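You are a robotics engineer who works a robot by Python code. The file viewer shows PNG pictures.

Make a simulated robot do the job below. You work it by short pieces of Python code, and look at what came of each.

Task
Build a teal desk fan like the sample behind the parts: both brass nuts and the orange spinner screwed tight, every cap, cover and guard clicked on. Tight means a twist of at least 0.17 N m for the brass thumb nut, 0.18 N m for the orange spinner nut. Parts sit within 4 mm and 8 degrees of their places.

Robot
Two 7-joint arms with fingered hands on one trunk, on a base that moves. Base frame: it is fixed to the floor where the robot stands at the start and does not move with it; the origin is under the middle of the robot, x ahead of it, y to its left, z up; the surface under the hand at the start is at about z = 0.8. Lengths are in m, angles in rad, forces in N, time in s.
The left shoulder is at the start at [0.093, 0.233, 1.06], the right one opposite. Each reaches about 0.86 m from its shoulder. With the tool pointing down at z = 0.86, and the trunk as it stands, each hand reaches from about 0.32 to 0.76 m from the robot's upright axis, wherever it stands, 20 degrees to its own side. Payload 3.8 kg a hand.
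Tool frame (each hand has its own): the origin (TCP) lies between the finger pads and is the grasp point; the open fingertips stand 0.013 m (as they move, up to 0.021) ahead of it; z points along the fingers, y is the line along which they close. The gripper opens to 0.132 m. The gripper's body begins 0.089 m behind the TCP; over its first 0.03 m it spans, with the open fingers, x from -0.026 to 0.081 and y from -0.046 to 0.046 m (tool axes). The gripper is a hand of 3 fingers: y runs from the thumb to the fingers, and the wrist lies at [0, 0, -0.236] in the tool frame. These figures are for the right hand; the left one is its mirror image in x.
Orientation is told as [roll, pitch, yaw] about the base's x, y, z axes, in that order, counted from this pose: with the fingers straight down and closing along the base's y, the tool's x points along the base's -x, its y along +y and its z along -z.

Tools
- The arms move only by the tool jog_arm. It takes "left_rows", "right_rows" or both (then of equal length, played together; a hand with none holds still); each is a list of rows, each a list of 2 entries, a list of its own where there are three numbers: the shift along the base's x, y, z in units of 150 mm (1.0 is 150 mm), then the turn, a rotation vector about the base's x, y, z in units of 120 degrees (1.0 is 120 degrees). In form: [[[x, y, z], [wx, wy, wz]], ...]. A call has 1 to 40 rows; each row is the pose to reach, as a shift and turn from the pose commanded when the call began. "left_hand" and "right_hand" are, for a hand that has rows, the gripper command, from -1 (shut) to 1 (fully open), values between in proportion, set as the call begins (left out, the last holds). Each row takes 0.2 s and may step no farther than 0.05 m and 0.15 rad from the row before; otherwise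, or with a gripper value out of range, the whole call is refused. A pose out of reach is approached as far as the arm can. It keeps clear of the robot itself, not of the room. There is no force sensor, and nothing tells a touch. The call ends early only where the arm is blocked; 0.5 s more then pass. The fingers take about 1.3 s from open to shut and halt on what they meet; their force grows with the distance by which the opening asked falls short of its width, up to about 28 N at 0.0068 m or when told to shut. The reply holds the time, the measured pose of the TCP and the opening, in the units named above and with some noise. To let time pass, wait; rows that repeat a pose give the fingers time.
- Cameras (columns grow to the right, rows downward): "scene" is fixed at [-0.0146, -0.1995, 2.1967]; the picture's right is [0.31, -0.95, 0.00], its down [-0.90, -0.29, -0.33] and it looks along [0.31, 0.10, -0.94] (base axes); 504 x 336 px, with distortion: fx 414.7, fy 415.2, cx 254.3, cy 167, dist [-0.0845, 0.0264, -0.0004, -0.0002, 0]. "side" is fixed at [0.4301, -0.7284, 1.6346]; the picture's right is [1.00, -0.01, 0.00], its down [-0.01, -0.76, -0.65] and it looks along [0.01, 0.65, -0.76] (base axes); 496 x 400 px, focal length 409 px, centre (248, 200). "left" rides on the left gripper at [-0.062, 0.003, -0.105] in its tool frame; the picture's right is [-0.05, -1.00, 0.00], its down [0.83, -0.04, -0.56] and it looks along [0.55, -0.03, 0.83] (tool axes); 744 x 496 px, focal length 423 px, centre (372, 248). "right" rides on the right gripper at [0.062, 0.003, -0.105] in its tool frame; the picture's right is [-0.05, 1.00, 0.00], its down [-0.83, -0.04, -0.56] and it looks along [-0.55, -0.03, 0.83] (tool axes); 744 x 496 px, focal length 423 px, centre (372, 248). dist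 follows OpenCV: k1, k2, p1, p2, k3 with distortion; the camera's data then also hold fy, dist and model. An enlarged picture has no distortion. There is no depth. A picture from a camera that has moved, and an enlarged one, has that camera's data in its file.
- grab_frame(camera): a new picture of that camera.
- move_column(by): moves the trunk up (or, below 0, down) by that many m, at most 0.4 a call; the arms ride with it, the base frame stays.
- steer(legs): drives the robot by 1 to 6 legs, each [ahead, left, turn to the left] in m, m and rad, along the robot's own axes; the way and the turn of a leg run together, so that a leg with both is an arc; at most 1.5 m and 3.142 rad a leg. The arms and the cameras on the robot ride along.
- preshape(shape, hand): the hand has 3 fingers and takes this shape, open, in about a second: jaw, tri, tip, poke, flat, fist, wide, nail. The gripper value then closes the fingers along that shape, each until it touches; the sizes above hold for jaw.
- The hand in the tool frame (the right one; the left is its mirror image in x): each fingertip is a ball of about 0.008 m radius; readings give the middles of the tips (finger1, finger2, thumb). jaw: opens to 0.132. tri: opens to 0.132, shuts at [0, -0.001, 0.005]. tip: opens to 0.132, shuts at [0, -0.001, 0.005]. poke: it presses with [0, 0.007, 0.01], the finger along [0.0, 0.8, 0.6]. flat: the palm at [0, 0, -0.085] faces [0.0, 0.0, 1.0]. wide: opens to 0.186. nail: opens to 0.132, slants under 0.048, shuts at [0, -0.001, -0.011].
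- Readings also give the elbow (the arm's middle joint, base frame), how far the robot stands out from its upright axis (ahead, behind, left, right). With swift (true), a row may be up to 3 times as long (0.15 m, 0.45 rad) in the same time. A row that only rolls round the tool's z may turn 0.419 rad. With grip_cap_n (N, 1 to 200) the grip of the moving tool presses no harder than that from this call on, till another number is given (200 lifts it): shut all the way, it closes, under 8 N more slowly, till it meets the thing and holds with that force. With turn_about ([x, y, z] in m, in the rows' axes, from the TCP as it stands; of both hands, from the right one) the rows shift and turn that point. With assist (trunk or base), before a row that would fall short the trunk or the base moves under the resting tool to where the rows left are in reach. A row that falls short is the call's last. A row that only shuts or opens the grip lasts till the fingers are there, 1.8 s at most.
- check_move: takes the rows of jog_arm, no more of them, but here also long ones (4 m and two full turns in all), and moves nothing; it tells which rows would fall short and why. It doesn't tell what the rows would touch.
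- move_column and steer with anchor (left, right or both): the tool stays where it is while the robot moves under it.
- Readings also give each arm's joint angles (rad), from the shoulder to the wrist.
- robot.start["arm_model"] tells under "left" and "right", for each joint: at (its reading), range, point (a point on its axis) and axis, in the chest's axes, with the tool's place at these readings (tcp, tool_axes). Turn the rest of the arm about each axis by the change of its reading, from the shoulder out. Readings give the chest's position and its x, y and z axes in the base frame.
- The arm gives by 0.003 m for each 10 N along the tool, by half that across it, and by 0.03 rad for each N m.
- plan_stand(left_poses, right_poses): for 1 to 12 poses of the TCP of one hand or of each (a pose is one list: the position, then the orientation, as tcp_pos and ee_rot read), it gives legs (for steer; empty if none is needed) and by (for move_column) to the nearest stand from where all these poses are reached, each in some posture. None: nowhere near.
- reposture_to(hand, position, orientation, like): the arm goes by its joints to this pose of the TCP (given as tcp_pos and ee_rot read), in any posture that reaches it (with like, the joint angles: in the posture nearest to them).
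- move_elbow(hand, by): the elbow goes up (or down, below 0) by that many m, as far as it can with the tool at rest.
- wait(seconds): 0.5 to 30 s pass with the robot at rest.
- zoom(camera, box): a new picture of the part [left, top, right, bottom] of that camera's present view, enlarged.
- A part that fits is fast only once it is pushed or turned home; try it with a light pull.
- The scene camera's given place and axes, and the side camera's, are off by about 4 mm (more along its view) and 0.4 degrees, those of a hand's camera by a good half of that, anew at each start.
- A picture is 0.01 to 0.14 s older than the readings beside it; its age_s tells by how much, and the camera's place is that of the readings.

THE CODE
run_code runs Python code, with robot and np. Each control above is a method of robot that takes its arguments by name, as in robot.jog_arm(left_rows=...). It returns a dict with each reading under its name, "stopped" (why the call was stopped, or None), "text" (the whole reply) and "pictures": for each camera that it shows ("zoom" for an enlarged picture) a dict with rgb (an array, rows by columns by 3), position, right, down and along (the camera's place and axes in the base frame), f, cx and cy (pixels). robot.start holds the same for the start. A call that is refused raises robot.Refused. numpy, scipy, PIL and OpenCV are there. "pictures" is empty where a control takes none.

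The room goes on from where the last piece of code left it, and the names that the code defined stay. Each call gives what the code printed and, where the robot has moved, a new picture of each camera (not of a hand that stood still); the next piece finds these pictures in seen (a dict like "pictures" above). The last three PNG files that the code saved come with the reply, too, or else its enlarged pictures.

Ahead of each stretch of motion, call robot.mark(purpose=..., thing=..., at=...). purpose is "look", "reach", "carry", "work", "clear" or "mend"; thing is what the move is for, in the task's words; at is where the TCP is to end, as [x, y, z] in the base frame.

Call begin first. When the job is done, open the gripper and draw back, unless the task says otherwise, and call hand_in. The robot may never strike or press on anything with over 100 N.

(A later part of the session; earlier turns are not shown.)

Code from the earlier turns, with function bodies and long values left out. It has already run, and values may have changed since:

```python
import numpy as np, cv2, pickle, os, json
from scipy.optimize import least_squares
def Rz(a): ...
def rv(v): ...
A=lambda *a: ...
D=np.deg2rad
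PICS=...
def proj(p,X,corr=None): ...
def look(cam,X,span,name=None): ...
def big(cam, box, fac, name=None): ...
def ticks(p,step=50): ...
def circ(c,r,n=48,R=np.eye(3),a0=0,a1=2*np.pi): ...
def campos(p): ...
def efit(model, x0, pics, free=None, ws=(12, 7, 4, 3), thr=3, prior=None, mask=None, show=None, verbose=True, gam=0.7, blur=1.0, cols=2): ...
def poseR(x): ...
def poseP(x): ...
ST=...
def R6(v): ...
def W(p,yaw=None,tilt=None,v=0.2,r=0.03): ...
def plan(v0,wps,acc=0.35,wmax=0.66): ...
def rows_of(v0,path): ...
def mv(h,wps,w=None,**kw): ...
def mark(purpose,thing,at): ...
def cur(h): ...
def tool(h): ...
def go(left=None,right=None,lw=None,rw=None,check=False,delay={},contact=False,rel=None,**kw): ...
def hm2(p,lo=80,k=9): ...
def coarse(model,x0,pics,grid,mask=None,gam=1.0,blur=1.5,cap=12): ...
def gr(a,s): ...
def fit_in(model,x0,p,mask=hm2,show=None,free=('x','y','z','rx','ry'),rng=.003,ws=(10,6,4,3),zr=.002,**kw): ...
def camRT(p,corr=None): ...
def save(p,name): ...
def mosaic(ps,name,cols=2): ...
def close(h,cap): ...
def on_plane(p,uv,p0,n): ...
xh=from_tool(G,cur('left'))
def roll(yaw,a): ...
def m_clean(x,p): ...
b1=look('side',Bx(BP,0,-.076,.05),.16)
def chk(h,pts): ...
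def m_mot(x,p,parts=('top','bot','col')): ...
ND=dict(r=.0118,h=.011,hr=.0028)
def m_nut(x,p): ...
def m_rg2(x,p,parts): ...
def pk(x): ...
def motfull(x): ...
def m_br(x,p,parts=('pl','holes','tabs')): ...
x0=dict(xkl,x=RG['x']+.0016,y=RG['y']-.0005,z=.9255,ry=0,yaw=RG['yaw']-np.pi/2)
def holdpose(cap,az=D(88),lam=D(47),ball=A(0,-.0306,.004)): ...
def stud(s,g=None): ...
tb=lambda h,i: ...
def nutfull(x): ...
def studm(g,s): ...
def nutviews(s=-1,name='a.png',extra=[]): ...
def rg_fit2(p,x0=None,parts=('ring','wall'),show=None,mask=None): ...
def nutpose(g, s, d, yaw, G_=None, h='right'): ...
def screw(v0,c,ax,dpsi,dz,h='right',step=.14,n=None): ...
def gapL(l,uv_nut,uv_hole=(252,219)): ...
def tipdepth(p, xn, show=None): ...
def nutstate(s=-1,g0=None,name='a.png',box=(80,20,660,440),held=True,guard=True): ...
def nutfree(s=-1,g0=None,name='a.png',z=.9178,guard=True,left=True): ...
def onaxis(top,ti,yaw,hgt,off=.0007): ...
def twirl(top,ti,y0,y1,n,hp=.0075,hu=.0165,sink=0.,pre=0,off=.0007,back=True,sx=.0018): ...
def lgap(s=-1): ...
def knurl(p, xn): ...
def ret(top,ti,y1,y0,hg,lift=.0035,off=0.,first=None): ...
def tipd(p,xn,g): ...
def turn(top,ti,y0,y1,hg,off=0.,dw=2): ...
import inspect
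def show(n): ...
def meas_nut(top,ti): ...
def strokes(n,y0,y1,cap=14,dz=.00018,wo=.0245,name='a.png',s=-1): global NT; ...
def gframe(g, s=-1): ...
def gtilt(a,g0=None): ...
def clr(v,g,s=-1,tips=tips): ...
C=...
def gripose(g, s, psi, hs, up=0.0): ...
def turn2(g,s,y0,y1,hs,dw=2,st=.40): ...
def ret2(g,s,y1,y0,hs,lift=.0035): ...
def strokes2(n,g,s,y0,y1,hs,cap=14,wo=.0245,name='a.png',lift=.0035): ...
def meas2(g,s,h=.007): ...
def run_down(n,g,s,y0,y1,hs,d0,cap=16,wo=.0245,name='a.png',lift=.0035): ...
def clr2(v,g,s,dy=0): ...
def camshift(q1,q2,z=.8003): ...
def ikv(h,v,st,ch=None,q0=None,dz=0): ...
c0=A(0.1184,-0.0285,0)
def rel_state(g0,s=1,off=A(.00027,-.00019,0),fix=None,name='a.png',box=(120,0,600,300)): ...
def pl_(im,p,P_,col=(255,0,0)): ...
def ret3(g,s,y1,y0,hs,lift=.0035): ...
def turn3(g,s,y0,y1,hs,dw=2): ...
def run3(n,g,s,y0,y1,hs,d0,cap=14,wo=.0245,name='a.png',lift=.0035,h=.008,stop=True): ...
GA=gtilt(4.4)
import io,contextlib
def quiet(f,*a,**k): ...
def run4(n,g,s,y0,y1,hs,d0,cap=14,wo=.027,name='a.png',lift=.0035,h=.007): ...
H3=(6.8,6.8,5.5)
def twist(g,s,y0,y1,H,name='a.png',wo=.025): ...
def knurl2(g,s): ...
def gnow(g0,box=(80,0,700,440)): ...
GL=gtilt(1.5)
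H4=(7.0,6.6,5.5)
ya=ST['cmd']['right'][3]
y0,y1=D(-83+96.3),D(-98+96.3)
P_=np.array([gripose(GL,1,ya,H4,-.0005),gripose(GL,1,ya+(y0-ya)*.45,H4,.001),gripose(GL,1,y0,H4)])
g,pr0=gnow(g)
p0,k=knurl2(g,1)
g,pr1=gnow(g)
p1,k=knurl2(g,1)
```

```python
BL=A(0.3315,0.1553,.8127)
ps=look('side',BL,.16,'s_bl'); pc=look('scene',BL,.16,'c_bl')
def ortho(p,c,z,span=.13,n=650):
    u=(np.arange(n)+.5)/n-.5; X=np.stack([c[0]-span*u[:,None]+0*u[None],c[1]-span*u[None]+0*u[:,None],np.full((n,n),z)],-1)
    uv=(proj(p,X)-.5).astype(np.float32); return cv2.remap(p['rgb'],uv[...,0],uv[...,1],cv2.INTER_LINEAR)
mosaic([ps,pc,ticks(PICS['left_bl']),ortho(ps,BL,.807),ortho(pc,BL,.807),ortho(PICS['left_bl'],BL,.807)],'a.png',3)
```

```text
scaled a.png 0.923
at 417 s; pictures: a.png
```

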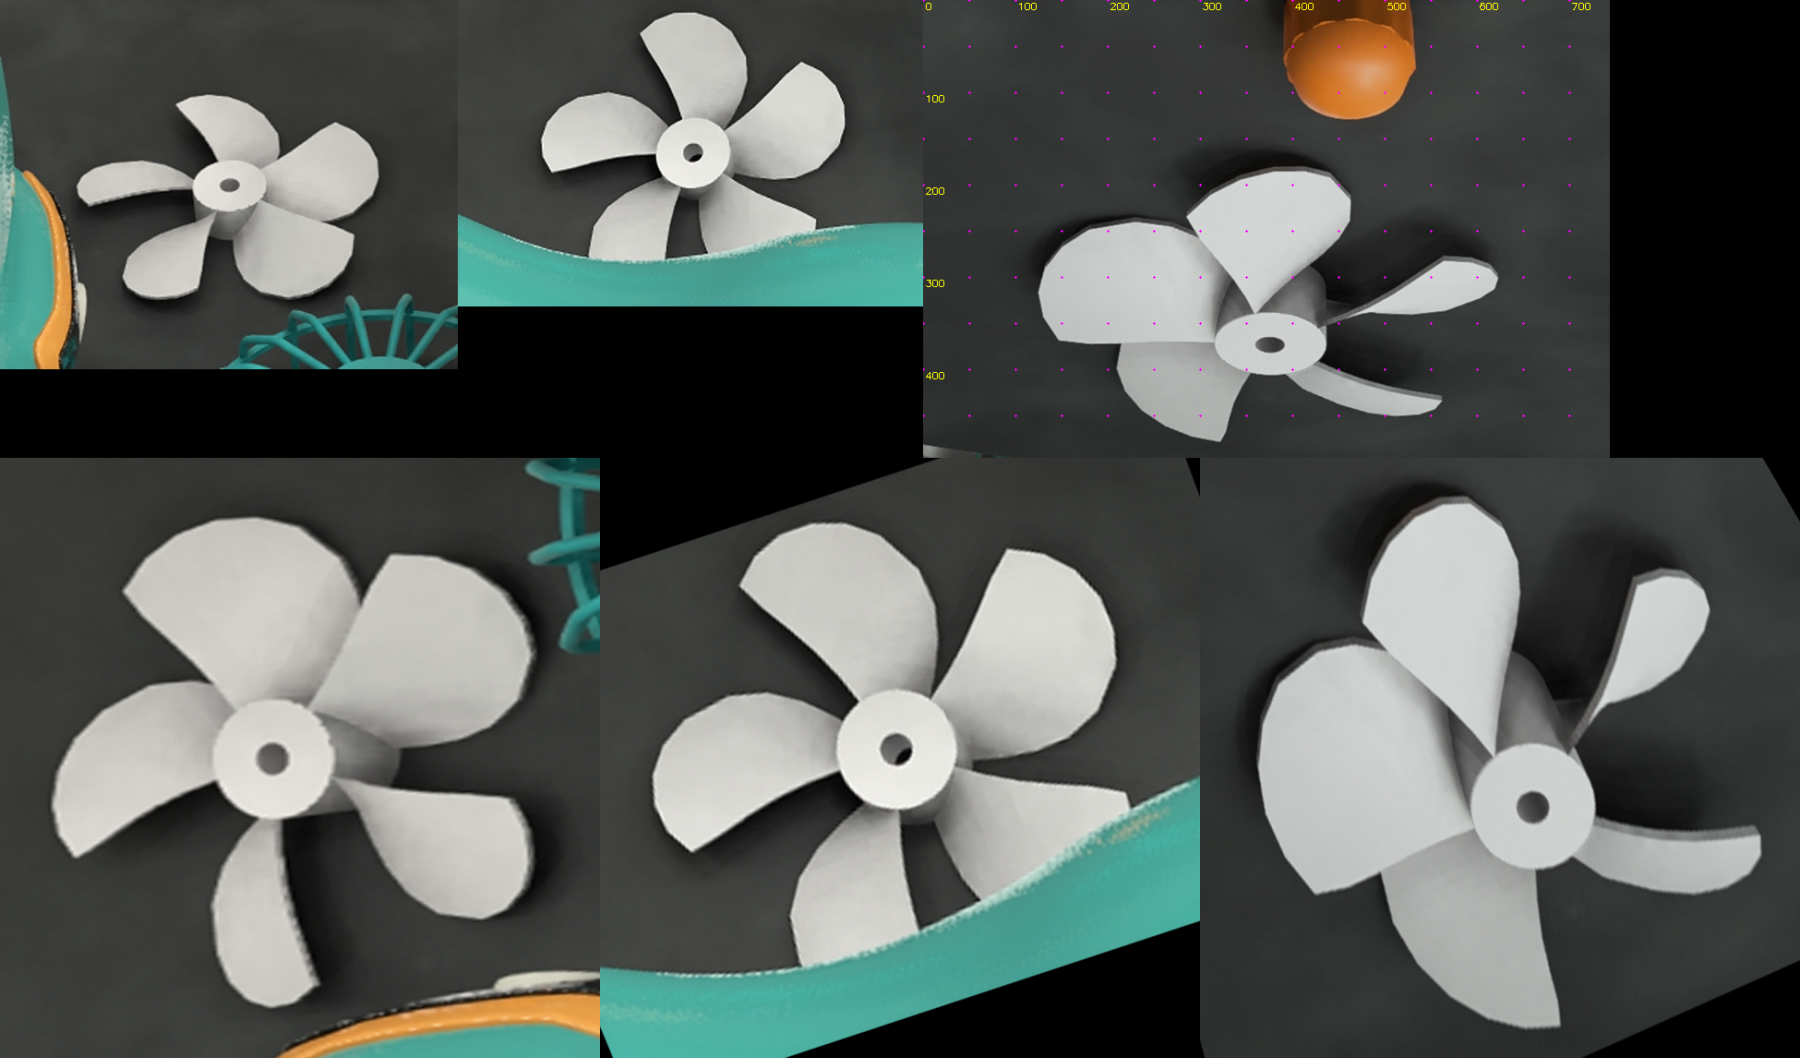

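```python
vr=ST['cmd']['right'].copy(); vl=ST['cmd']['left'].copy()
LP=np.r_[.56,.33,.98,vl[3],vl[4],vl[5]]
st=(0.1203,-0.0293,.104)
print('L park',ikv('left',LP,st)[1])
for y in (9.5,81.5):
    for z in (.87,.818): print(y,z,ikv('right',np.r_[BL[:2],z,D(y),0,0],st)[1])
print('spin',ikv('right',np.r_[.428,.176,.815,D(80),0,0],st)[1])
Pl=plan(vl,[W(vl[:3]+A(0,.008,.035),v=.1,r=.015),W(A(.49,-.04,.97),r=.05),W(LP[:3])])
for y in (9.5,81.5):
    Pr=plan(vr,[W(vr[:3]+A(0,0,.075),vr[3]+.2,(0,0),r=.02),W(A(.42,0.02,.97),D(y*.7),r=.05),W(A(BL[0],BL[1],.875),D(y))])
    Pr2=np.vstack([np.tile(vr,(2,1)),Pr]); n=max(len(Pl),len(Pr2)); f=lambda P:np.vstack([P,np.tile(P[-1],(n-len(P),1))])
    print(y,n,robot.check_move(left_rows=rows_of(vl,f(Pl)),right_rows=rows_of(vr,f(Pr2)))['text'][:500])
```

```text
L park err 0.0/0.0 margin 0.45(j6) q [ 1.75  1.73 -1.08  1.56 -0.62  1.56 -1.39] el [0.27 0.52 1.11]
9.5 0.87 err 0.0/0.0 margin 0.54(j6) q [ 2.39  0.17 -1.31  1.86  1.79 -1.46  0.56] el [ 0.51 -0.09  1.13]
9.5 0.818 err 0.0/0.0 margin 0.54(j2) q [ 2.32  0.14 -1.41  1.87  1.68 -1.4   0.58] el [ 0.51 -0.08  1.1 ]
81.5 0.87 err 0.0/0.0 margin 0.54(j6) q [ 2.39  0.17 -1.31  1.86  1.79 -1.47 -0.69] el [ 0.51 -0.09  1.13]
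81.5 0.818 err 0.0/0.0 margin 0.54(j2) q [ 2.31  0.14 -1.41  1.87  1.68 -1.4  -0.67] el [ 0.51 -0.08  1.1 ]
spin err 0.0/0.0 margin 0.59(j6) q [ 2.27  0.21 -1.44  1.64  1.7  -1.41 -0.96] el [ 0.53 -0.1   1.09]
9.5 18 every row is in reach
left fingertips at the last pose, as now bent (base frame): [[0.573, 0.348, 0.956], [0.549, 0.349, 0.956], [0.558, 0.304, 0.998]]
right fingertips at the last pose, as now bent (base frame): [[0.317, 0.168, 0.87], [0.341, 0.17, 0.871], [0.334, 0.138, 0.872]]
81.5 19 every row is in reach
left fingertips at the last pose, as now bent (base frame): [[0.573, 0.348, 0.956], [0.549, 0.349, 0.956], [0.558, 0.304, 0.998]]
right fingertips at the last pose, as now bent (base frame): [[0.315, 0.145, 0.87], [0.32, 0.169, 0.871], [0.348, 0.153, 0.872]]
at 417 s; pictures: scene, side
```

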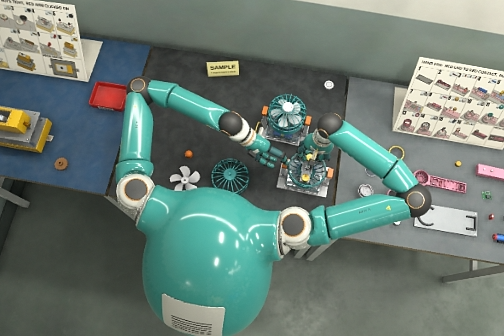

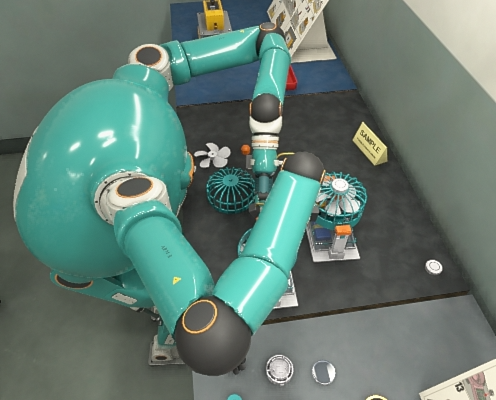

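```python
ya=ST['cmd']['right'][3]
P_=np.array([gripose(GL,1,ya,H4),gripose(GL,1,ya+D(6),H4,.001),gripose(GL,1,ya+D(12),H4,.005),gripose(GL,1,ya+D(16),H4,.016)])
mark('clear','second brass thumb nut',P_[-1][:3])
mv('right',P_,.025); ST['con']['right']=False; ST['con']['left']=False
g,pr=gnow(gtilt(0)); p1,k=knurl2(g,1)
vr=ST['cmd']['right'].copy(); vl=ST['cmd']['left'].copy()
Pl=plan(vl,[W(vl[:3]+A(0,.008,.035),v=.12,r=.015),W(A(.49,-.04,.97),r=.05,v=.23),W(LP[:3],v=.23)])
hov=A(BL[0],BL[1],.872)
Pr=plan(vr,[W(vr[:3]+A(0,0,.055),vr[3]+.1,(0,0),v=.07,r=.02),W(A(.42,0.02,.965),D(57),r=.05),W(hov,D(81.5),roll(D(81.5),D(1.5)))])
print(len(Pl),len(Pr)); mark('reach','fan blade',hov)
go(left=Pl,right=Pr,rw=.034,delay={'right':1})
mosaic([pr,p1],'a.png'); save(big('right',[150,0,600,300],3,'r_bl1'),'b.png')
```

```text
t 418.6 right p [ 0.5118 -0.236   0.9327] yaw 14.25 tilt [4.65 3.7 ] | meas-cmd mm [ 0.   0.5 -0.8] deg [0.28 0.16 0.1 ] | w 0.0248 tips [[0.0117, 0.0193, 0.005], [-0.0123, 0.0181, 0.0045], [0.0004, -0.0206, 0.0027]] q [2.21, 1.702, -1.347, 2.288, 2.054, -1.543, -0.635]
  guard [ 0.4767 -0.2396  0.8707] [ 0.3 -0.7] tips [[-14.4, 17.6, 21.7], [9.5, 19.6, 20.8], [2.0, -20.4, 19.7]]
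  knurl [7.0, 0.21, 209.0] top [ 0.5124 -0.2358  0.9148] tipd 0.11
15 17
t 423.3 left p [0.5601 0.3296 0.9792] yaw -3.20 tilt [-42.93   2.42] | meas-cmd mm [ 0.1 -0.6 -1.3] deg [-0.16  0.04  0.08] | w 0.044 tips [[-0.0123, 0.0297, 0.0048], [0.0125, 0.0299, 0.0056], [-0.0001, -0.0298, 0.0046]] q [1.588, 1.714, -0.894, 1.559, -0.648, 1.573, -1.375]
t 423.3 right p [0.3313 0.1547 0.8723] yaw 81.27 tilt [0.25 1.4 ] | meas-cmd mm [-0.3 -1.   0.5] deg [-0.38  0.05 -0.14] | w 0.0345 tips [[0.0116, 0.025, 0.0057], [-0.0109, 0.0241, 0.0046], [-0.0001, -0.0258, 0.0032]] q [2.426, 0.195, -1.349, 1.855, 1.838, -1.395, -0.724]
at 423 s; pictures: scene, right, left, side, a.png, b.png
```

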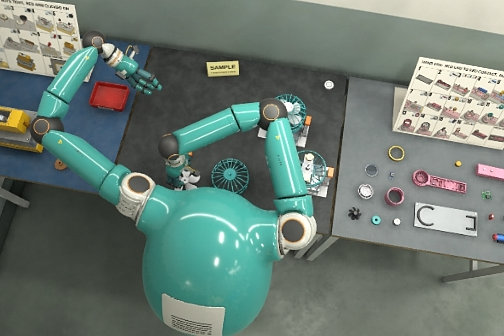

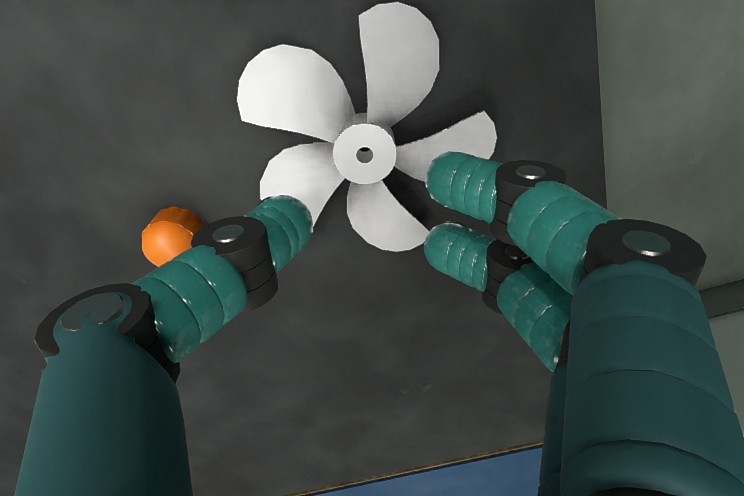

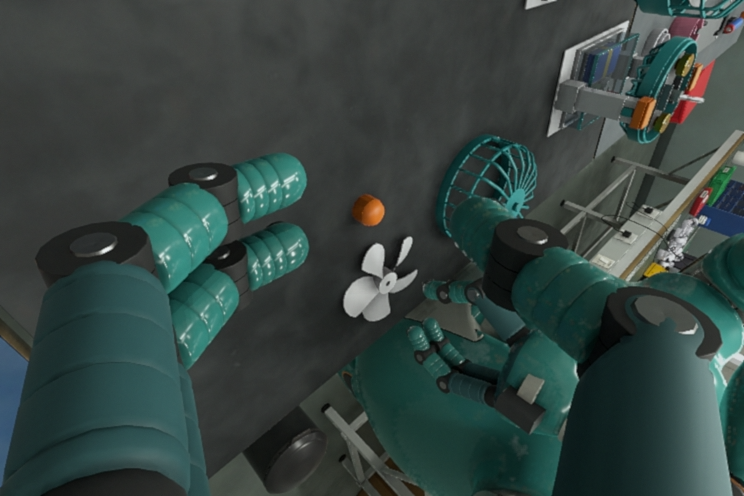

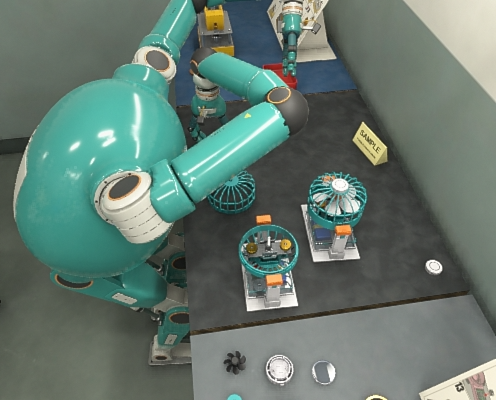

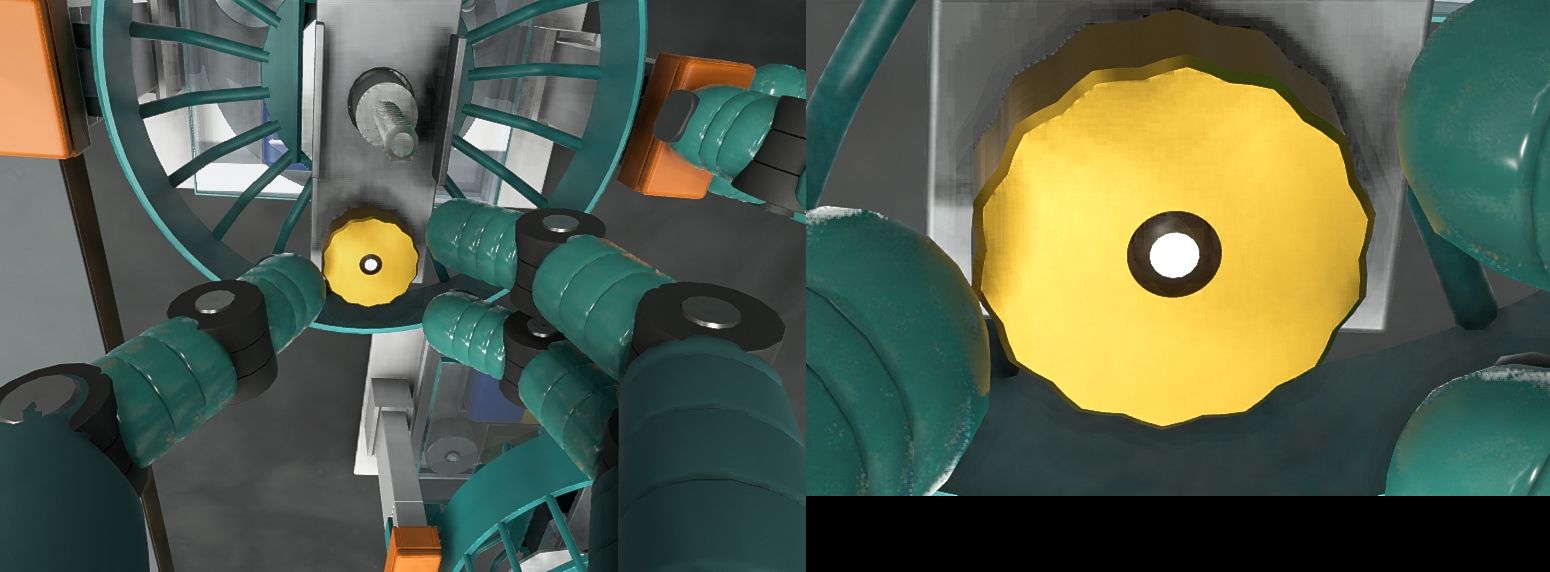

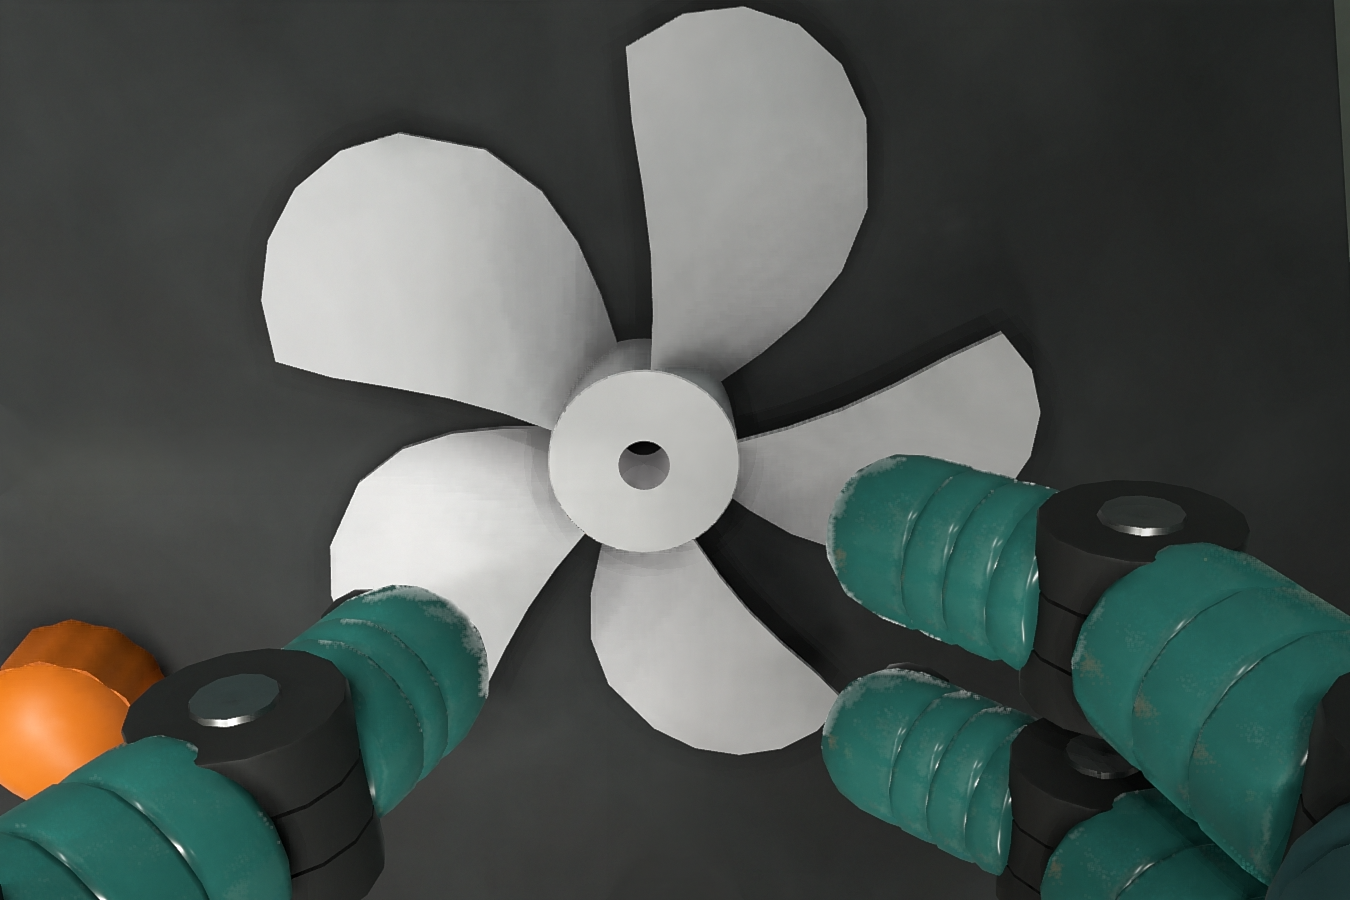

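```python
p=PICS['r_bl1']; sh=[]
m_hub=lambda x,p:[circ(poseP(x)+poseR(x)[:,2]*x['h'],x['r'],48,poseR(x)),circ(poseP(x)+poseR(x)[:,2]*x['h'],x['hr'],24,poseR(x))]
c0=on_plane(p,(644,463),.8133); print(c0)
x0=dict(x=c0[0],y=c0[1],z=.8003,yaw=0,h=.013,r=.013,hr=.0034)
xh=efit(m_hub,x0,[p,PICS['left_bl']],free=['x','y','h','r','hr'],ws=(14,8,4,3),show=sh,gam=1)
xh1=efit(m_hub,xh,[p],free=['x','y','r','hr'],ws=(6,4,3),gam=1)
b1=[(651,370),(626,47),(683,14),(743,7),(799,25),(841,63),(866,118),(867,208),(842,272),(803,319),(760,354),(722,381)]
b2=[(551,430),(275,361),(261,299),(267,241),(296,187),(340,151),(399,133),(486,149),(542,191),(578,243),(602,297),(617,342)]
from scipy.optimize import least_squares
C=poseP(xh1); OUT=[]
for u,v in zip(b1,b2):
    f=lambda X: np.r_[proj(p,C+X)-u,proj(p,C+Rz(D(72))@X)-v]
    s=least_squares(f,on_plane(p,u,.807)-C); X=s.x; OUT.append(X); print(np.round([np.hypot(*X[:2])*1000,np.degrees(np.arctan2(X[1],X[0])),X[2]*1000],1),np.abs(s.fun).max().round(1))
mosaic(sh,'a.png')
```

```text
Traceback (most recent call last):
  File "code223", line 3, in <module>
    c0=on_plane(p,(644,463),.8133); print(c0)
TypeError: on_plane() missing 1 required positional argument: 'n'
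at 423 s; pictures: none, as the robot has not moved
```

```python
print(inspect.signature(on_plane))
def onz(p,uv,z):
    from scipy.optimize import least_squares
    c=campos(p); s=least_squares(lambda X:proj(p,A(X[0],X[1],z))-np.asarray(uv),(c+ (z-c[2])/camRT(p)[0][2,2]*camRT(p)[0][:,2])[:2]); return A(*s.x,z)
c0=onz(p,(644,463),.8133); print(c0)
x0=dict(x=c0[0],y=c0[1],z=.8003,yaw=0,h=.013,r=.013,hr=.0034)
xh=efit(m_hub,x0,[p,PICS['left_bl']],free=['x','y','h','r','hr'],ws=(14,8,4,3),show=sh,gam=1)
xh1=efit(m_hub,xh,[p],free=['x','y','r','hr'],ws=(6,4,3),gam=1)
b1=[(651,370),(626,47),(683,14),(743,7),(799,25),(841,63),(866,118),(867,208),(842,272),(803,319),(760,354),(722,381)]
b2=[(551,430),(275,361),(261,299),(267,241),(296,187),(340,151),(399,133),(486,149),(542,191),(578,243),(602,297),(617,342)]
from scipy.optimize import least_squares
C=poseP(xh1); OUT=[]
for u,v in zip(b1,b2):
    f=lambda X: np.r_[proj(p,C+X)-u,proj(p,C+Rz(D(72))@X)-v]
    s=least_squares(f,onz(p,u,.807)-C); X=s.x; OUT.append(X); print(np.round([np.hypot(*X[:2])*1000,np.degrees(np.arctan2(X[1],X[0])),X[2]*1000],1),np.abs(s.fun).max().round(1))
mosaic(sh,'a.png')
```

```text
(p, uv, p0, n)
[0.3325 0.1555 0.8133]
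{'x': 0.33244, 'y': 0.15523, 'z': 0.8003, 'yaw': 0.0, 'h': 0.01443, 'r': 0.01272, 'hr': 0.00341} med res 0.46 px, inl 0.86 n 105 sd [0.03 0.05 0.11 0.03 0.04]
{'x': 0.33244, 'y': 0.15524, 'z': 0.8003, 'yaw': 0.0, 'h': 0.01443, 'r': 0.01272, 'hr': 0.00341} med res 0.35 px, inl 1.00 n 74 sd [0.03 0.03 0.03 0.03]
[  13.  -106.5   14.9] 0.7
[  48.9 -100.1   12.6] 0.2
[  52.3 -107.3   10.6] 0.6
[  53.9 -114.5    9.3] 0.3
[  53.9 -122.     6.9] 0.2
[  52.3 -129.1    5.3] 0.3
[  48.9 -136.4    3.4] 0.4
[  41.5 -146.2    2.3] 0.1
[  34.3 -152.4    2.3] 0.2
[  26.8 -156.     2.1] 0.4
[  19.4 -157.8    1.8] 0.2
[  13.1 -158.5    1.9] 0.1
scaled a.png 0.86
at 423 s; pictures: a.png
```

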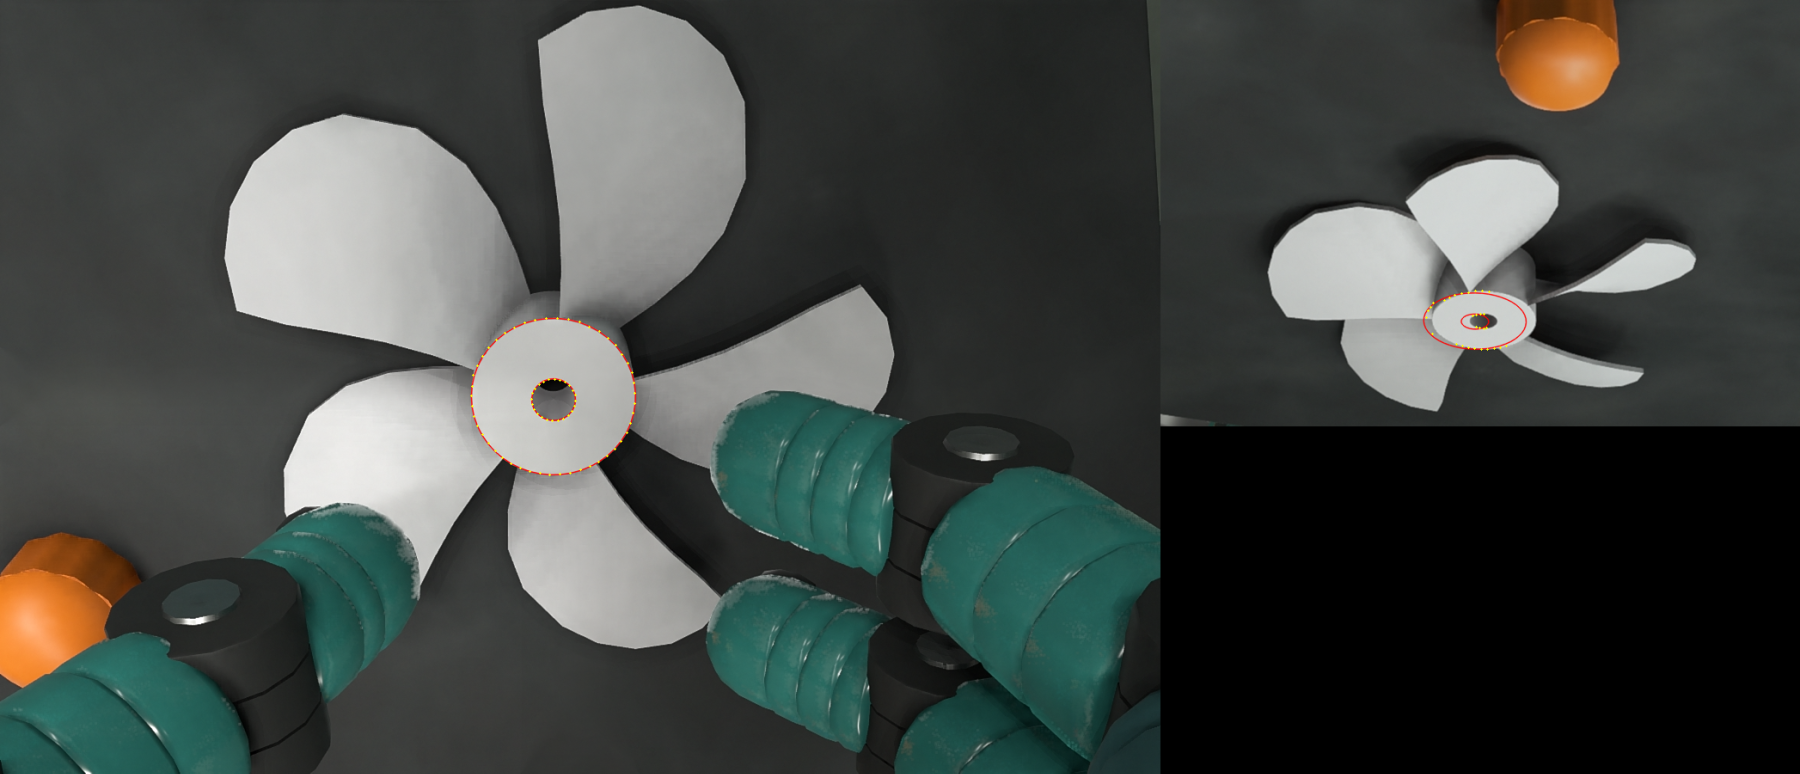

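```python
rr_=A(13,19.4,26.8,34.3,41.5,48.9); th_=A(-106.5,-107.3,-106.6,-105,-102.6,-100.1); zh_=A(14.6,14.3,14,13.6,13.1,12.6); tl_=A(-158.5,-157.8,-156,-152.4,-146.2,-136.4); zl_=A(1.9,1.9,2.1,2.3,2.4,3.4)
S_=[]
for r in np.arange(13,49,.7):
    a,b,c,d=[np.interp(r,rr_,k) for k in (th_,zh_,tl_,zl_)]
    for f in np.linspace(0,1,40):
        for k in range(5): an=D(a+(c-a)*f+72*k); S_.append((r*np.cos(an),r*np.sin(an),b+(d-b)*f))
S_=np.array(S_)
def bclr(psi,h,dy):
    R=R6(np.r_[0,0,0,psi,roll(psi,D(1.5))]); out=[]
    for t in (A(.012,.0162,.0048),A(-.012,.0162,.0048),A(0,-.0202,.0035)):
        sg=np.sign(t[1]); c=t+A(0,sg*dy,0); pts=[(c,8)]+[(c+A(e*.0035,sg*.0055,.0078),1.2) for e in (-1,0,1)]+[(c+A(0,sg*.0065,-.005),8.5)]
        out.append([np.linalg.norm(S_-((R@q)*1000+A(0,0,h+4.4)),axis=1).min()-rad for q,rad in pts])
    out=np.array(out); return out[:,[0,4]].min(),out[:,1:4].min()
for h in (13.5,14.5,15.5):
    print(h,[(y,)+tuple(round(float(k),1) for k in bclr(D(y),h,0)+bclr(D(y),h,.004)) for y in (74,77,80,83,86,89)])
```

```text
13.5 [(74, -1.9, -0.3, -2.6, -0.6), (77, -0.9, -0.9, -1.7, -0.9), (80, 0.2, -0.7, -0.5, -0.4), (83, 0.1, -0.6, -0.4, -0.8), (86, -0.5, -1.0, -1.0, -0.8), (89, -1.1, -0.5, -1.6, -0.9)]
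14.5 [(74, -1.4, 0.5, -2.5, 0.2), (77, -0.4, -0.1, -1.3, -0.4), (80, 0.5, -0.7, -0.1, -0.8), (83, 0.9, -1.0, 0.5, -0.5), (86, 0.3, -0.4, -0.1, -0.8), (89, -0.3, -0.9, -0.8, -0.8)]
15.5 [(74, -1.3, 1.4, -2.3, 1.1), (77, -0.4, 0.8, -1.1, 0.5), (80, 0.6, 0.2, 0.0, -0.1), (83, 1.5, -0.5, 1.2, -0.7), (86, 1.1, -0.9, 0.7, -0.8), (89, 0.5, -0.6, 0.1, -0.5)]
at 423 s; pictures: none, as the robot has not moved
```

```python
yw=D(80); vt=np.r_[C[0],C[1],.8200,yw,roll(yw,D(1.5))]; vt[:3]-=R6(vt)[:,1]*.0014
u=cur('right'); vt[:3]+=(ST['cmd']['right'][:3]-u[:3])*.7
mark('reach','fan blade',vt[:3])
mv('right',[W(vt[:3]+A(0,0,.016),yw,vt[4:6],v=.12,r=.004),W(vt[:3]+A(0,0,.008),v=.06)],.026)
sh=[]; p=look('right',C+A(0,0,.0144),.09); xb_=fit_in(m_hub,xh1,[p],free=['x','y','z'],ws=(6,4,3),mask=hm2,prior=dict(z=.001),zr=0,rng=.003,show=sh)
tp,R=tool('right'); print('hub top in tool',R.T@(poseP(xb_)+A(0,0,xh1['h'])-tp)*1000); mosaic(sh,'a.png')
```

```text
t 424.6 right p [0.3336 0.1551 0.8279] yaw 80.06 tilt [0.29 1.45] | meas-cmd mm [-0.7  0.2 -0.2] deg [ 0.18  0.08 -0.1 ] | w 0.0253 tips [[0.0119, 0.02, 0.0048], [-0.0119, 0.0205, 0.0049], [-0.0002, -0.0218, 0.0037]] q [2.358, 0.161, -1.431, 1.859, 1.744, -1.34, -0.693]
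{'x': 0.33289, 'y': 0.15429, 'z': 0.80051, 'yaw': 0.0, 'h': 0.01443, 'r': 0.01272, 'hr': 0.00341} med res 0.34 px, inl 0.97 n 74 sd [0.04 0.15 0.27]
hub top in tool [ 0.9031  0.2214 12.98  ]
at 425 s; pictures: scene, right, side, a.png
```

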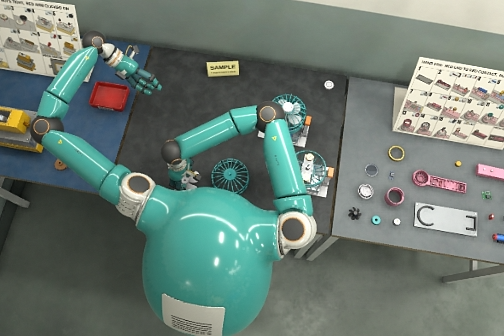

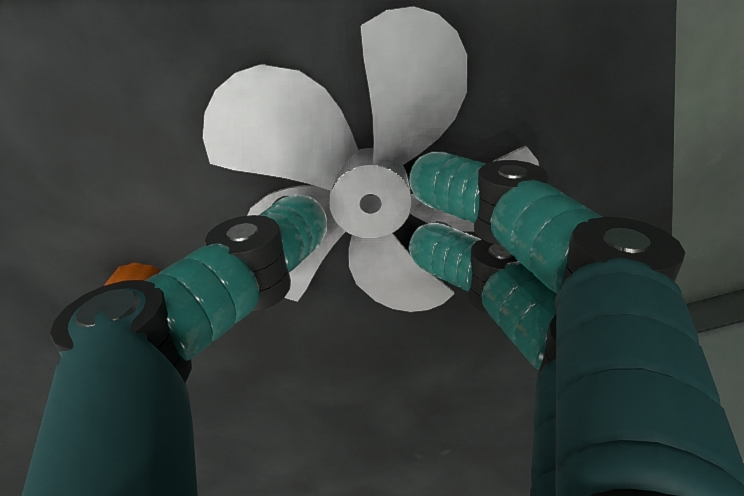

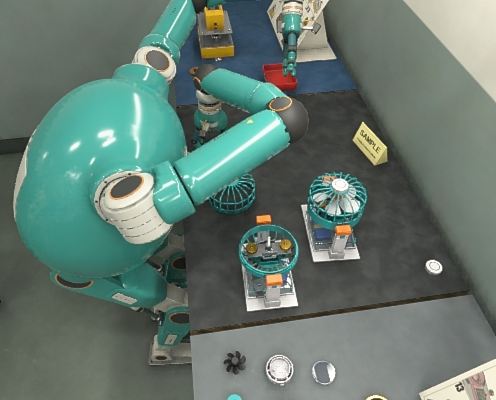

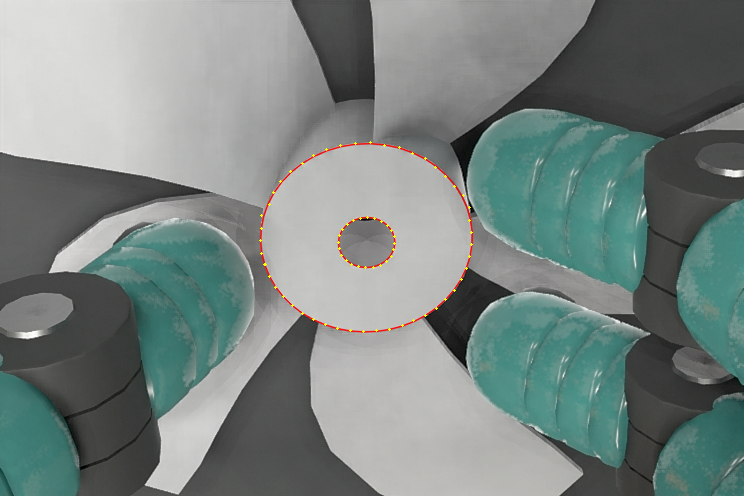

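```python
v=ST['cmd']['right'].copy(); R=R6(v); v2=v.copy(); v2[:3]+=R[:,0]*.0006-R[:,1]*.0007; v2[2]-=.0077; v1=v2.copy(); v1[2]+=.004; v15=v2.copy(); v15[2]+=.001
mv('right',np.array([v1,v15,v2]))
pa=look('right',C+A(0,0,.0144),.12)
close('right',12)
sh=[]; p=look('right',C+A(0,0,.0144),.12); xb_=fit_in(m_hub,dict(xh1,rx=0,ry=0),[p],free=['x','y','z','rx','ry'],ws=(6,4,3),mask=hm2,prior=dict(z=.001,rx=.03,ry=.03),zr=0,rng=.003,show=sh)
tp,R=tool('right'); print('hub top in tool',R.T@(poseP(xb_)+poseR(xb_)[:,2]*xh1['h']-tp)*1000); mosaic([pa]+sh+[look('left',C+A(0,0,.012),.14)],'a.png')
```

```text
t 425.4 right p [0.3342 0.1545 0.8206] yaw 80.11 tilt [0.32 1.43] | meas-cmd mm [-0.   0.5  1.9] deg [ 0.23  0.17 -0.06] | w 0.0259 tips [[0.0119, 0.02, 0.0048], [-0.0119, 0.0205, 0.0049], [-0.0002, -0.0218, 0.0037]] q [2.351, 0.159, -1.452, 1.861, 1.733, -1.319, -0.695]
t 426.3 right p [0.3342 0.1545 0.8206] yaw 80.11 tilt [0.32 1.43] | meas-cmd mm [ 2.  -0.5  1.4] deg [-0.1  -0.14 -0.35] | w 0.0171 tips [[0.012, 0.0196, 0.0059], [-0.0119, 0.0207, 0.005], [-0.0003, -0.017, 0.005]] q [2.353, 0.159, -1.454, 1.859, 1.735, -1.325, -0.693]
{'x': 0.3295, 'y': 0.15533, 'z': 0.79832, 'yaw': 0.0, 'h': 0.01443, 'r': 0.01272, 'hr': 0.00341, 'rx': 0.00412, 'ry': 0.0107} med res 0.29 px, inl 0.98 n 63 sd [ 0.21  0.45  0.55 13.36 14.93]
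hub top in tool [-0.0006  4.386   7.9756]
at 426 s; pictures: scene, right, side, a.png
```

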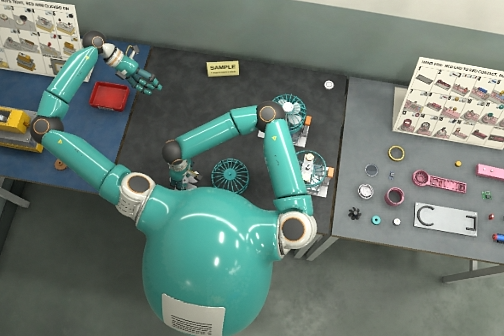

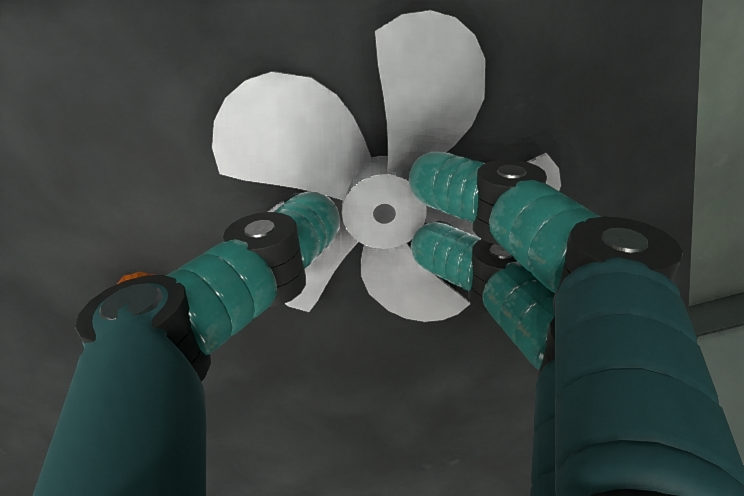

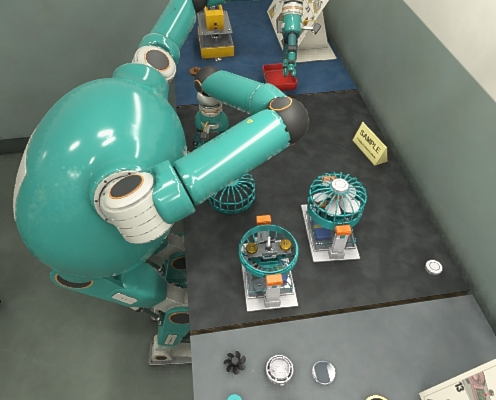

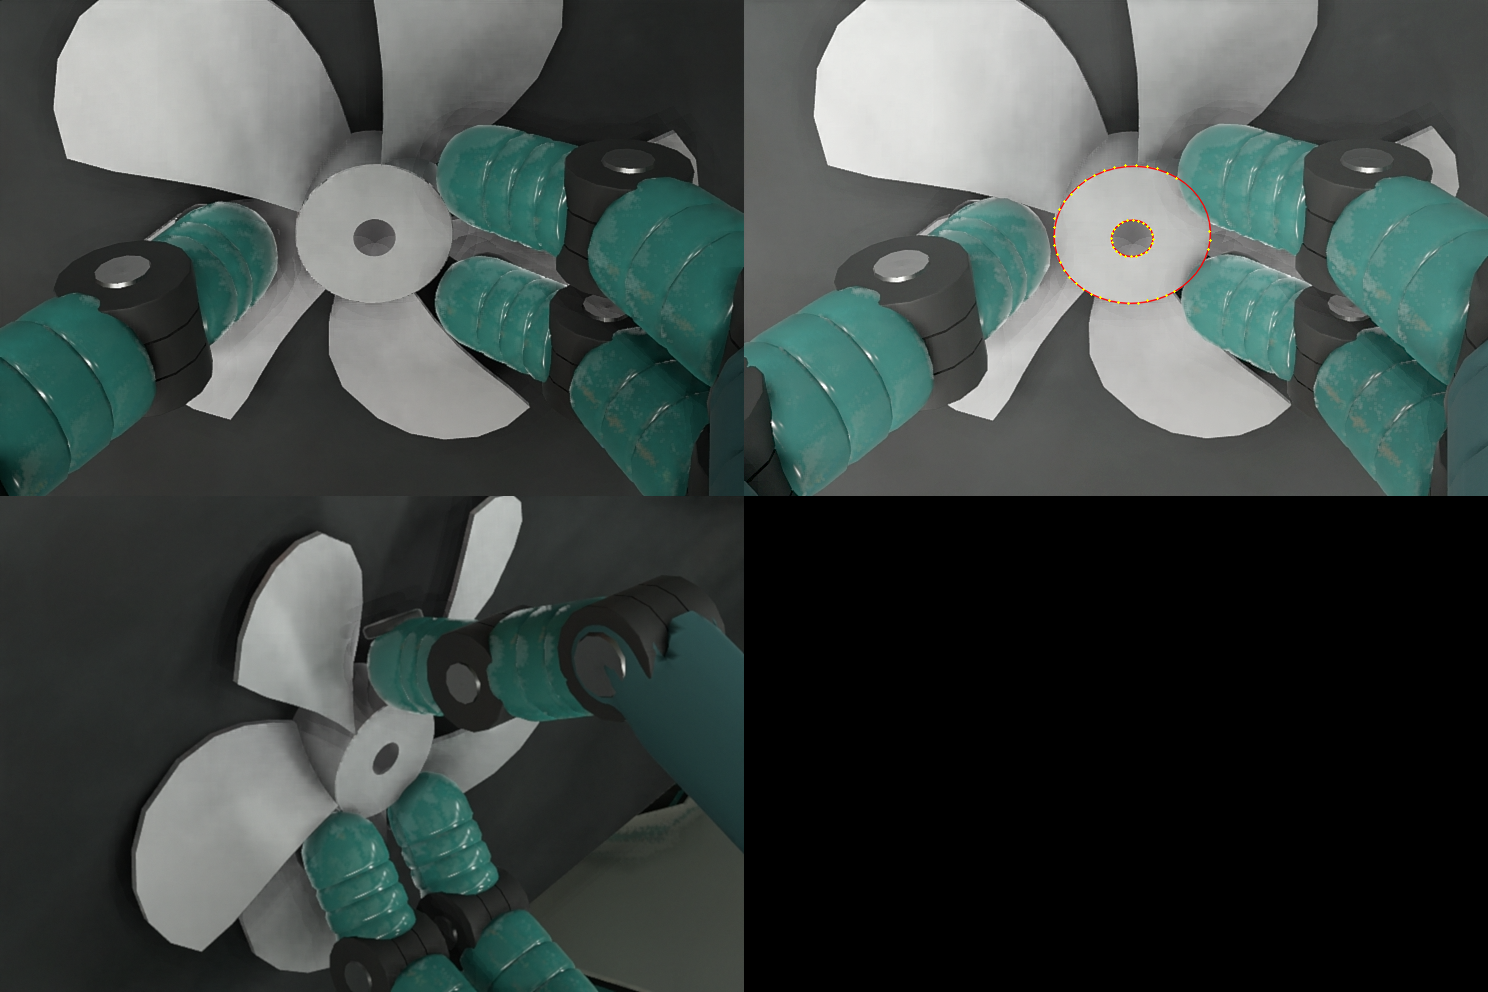

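```python
sh=[]; p=look('right',C+A(0,0,.0144),.07); xb2=fit_in(m_hub,dict(xb_,rx=0,ry=0,z=.8003),[p],free=['x','y','z'],ws=(6,4,3),mask=hm2,prior=dict(z=.002),zr=0,rng=.003,show=sh)
tp,R=tool('right'); print('hub top in tool',R.T@(poseP(xb2)+poseR(xb2)[:,2]*xh1['h']-tp)*1000); mosaic([p,look('left',C+A(0,0,.012),.08),look('side',C+A(0,0,.012),.13),look('scene',C+A(0,0,.012),.13)],'a.png')
```

```text
{'x': 0.3296, 'y': 0.15501, 'z': 0.79872, 'yaw': 0.0, 'h': 0.01443, 'r': 0.01272, 'hr': 0.00341, 'rx': 0.0, 'ry': 0.0} med res 0.53 px, inl 0.97 n 65 sd [0.03 0.13 0.23]
hub top in tool [0.269  4.4042 7.572 ]
at 426 s; pictures: a.png
```

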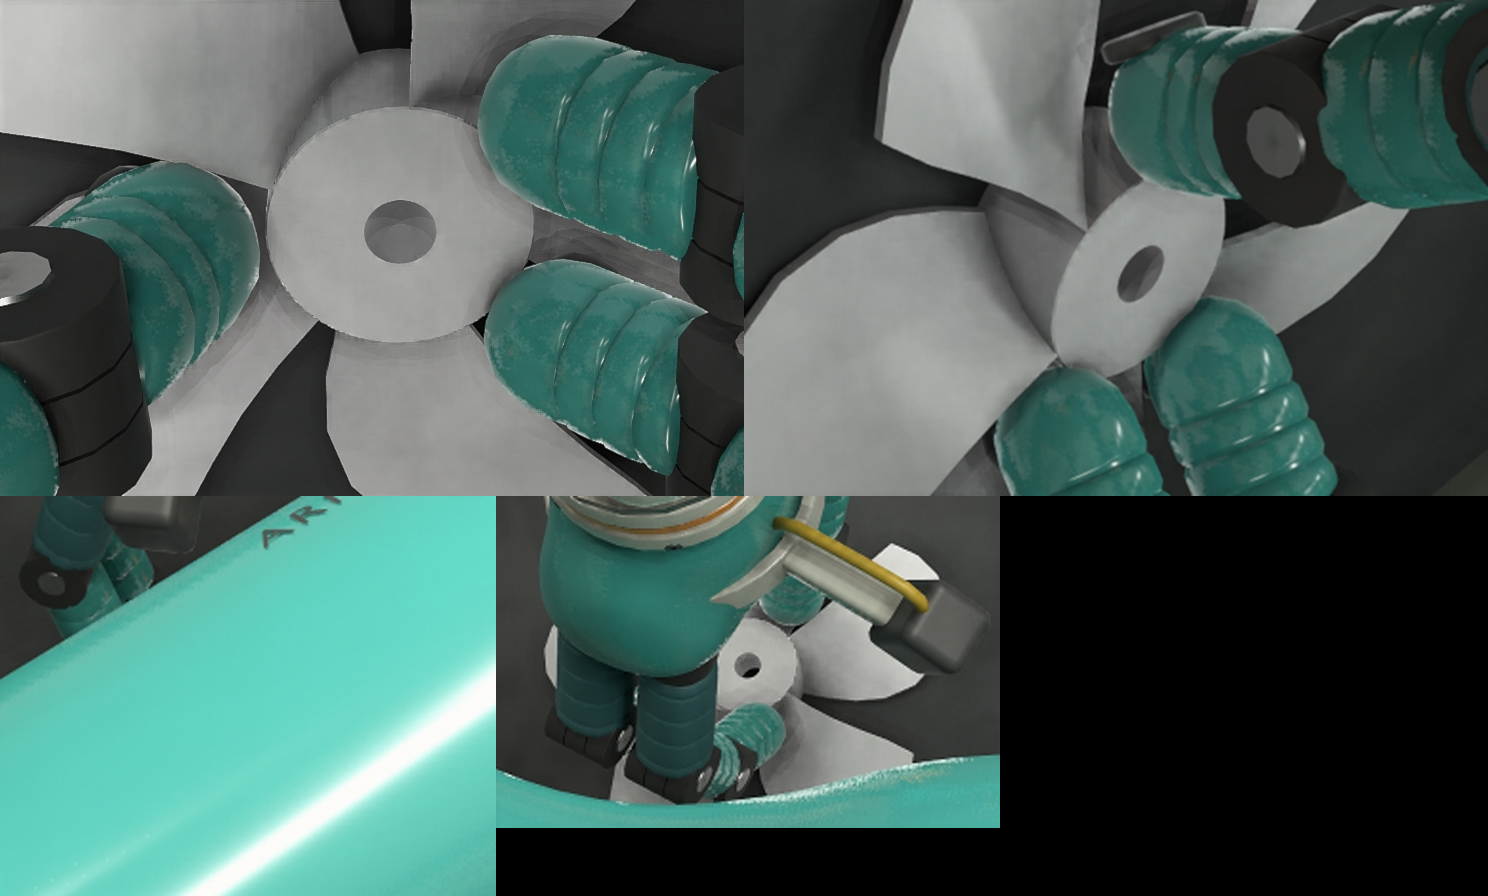

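```python
v=ST['cmd']['right'].copy(); mark('carry','fan blade',v[:3]+A(0,0,.02))
mv('right',np.array([v+np.r_[0,0,z,0,0,0] for z in (.003,.009,.016,.02)]))
sh=[]; p=look('right',C+A(0,0,.0344),.09); xb3=fit_in(m_hub,dict(xb2,z=xb2['z']+.02),[p],free=['x','y','z','rx','ry'],ws=(6,4,3),mask=hm2,prior=dict(z=.002,rx=.05,ry=.05),zr=0.003,rng=.003,show=sh)
tp,R=tool('right'); print('hub top in tool',R.T@(poseP(xb3)+poseR(xb3)[:,2]*xh1['h']-tp)*1000); mosaic(sh+[look('left',C+A(0,0,.025),.14)],'a.png')
```

```text
t 427.6 right p [0.3342 0.1542 0.8405] yaw 80.13 tilt [0.29 1.46] | meas-cmd mm [ 0.1 -1.  -0.3] deg [ 0.09 -0.15  0.12] | w 0.0001 tips [[0.0125, 0.0126, 0.0049], [-0.0121, 0.0129, 0.0053], [-0.0001, -0.0053, 0.0036]] q [2.37, 0.175, -1.414, 1.859, 1.772, -1.353, -0.702]
{'x': 0.32661, 'y': 0.15339, 'z': 0.81886, 'yaw': 0.0, 'h': 0.01443, 'r': 0.01272, 'hr': 0.00341, 'rx': -0.05836, 'ry': 0.07304} med res 0.64 px, inl 0.69 n 13 sd [ 0.72  1.61  1.97 39.6  61.12]
hub top in tool [1.1064 6.2416 7.4736]
at 428 s; pictures: scene, right, side, a.png
```

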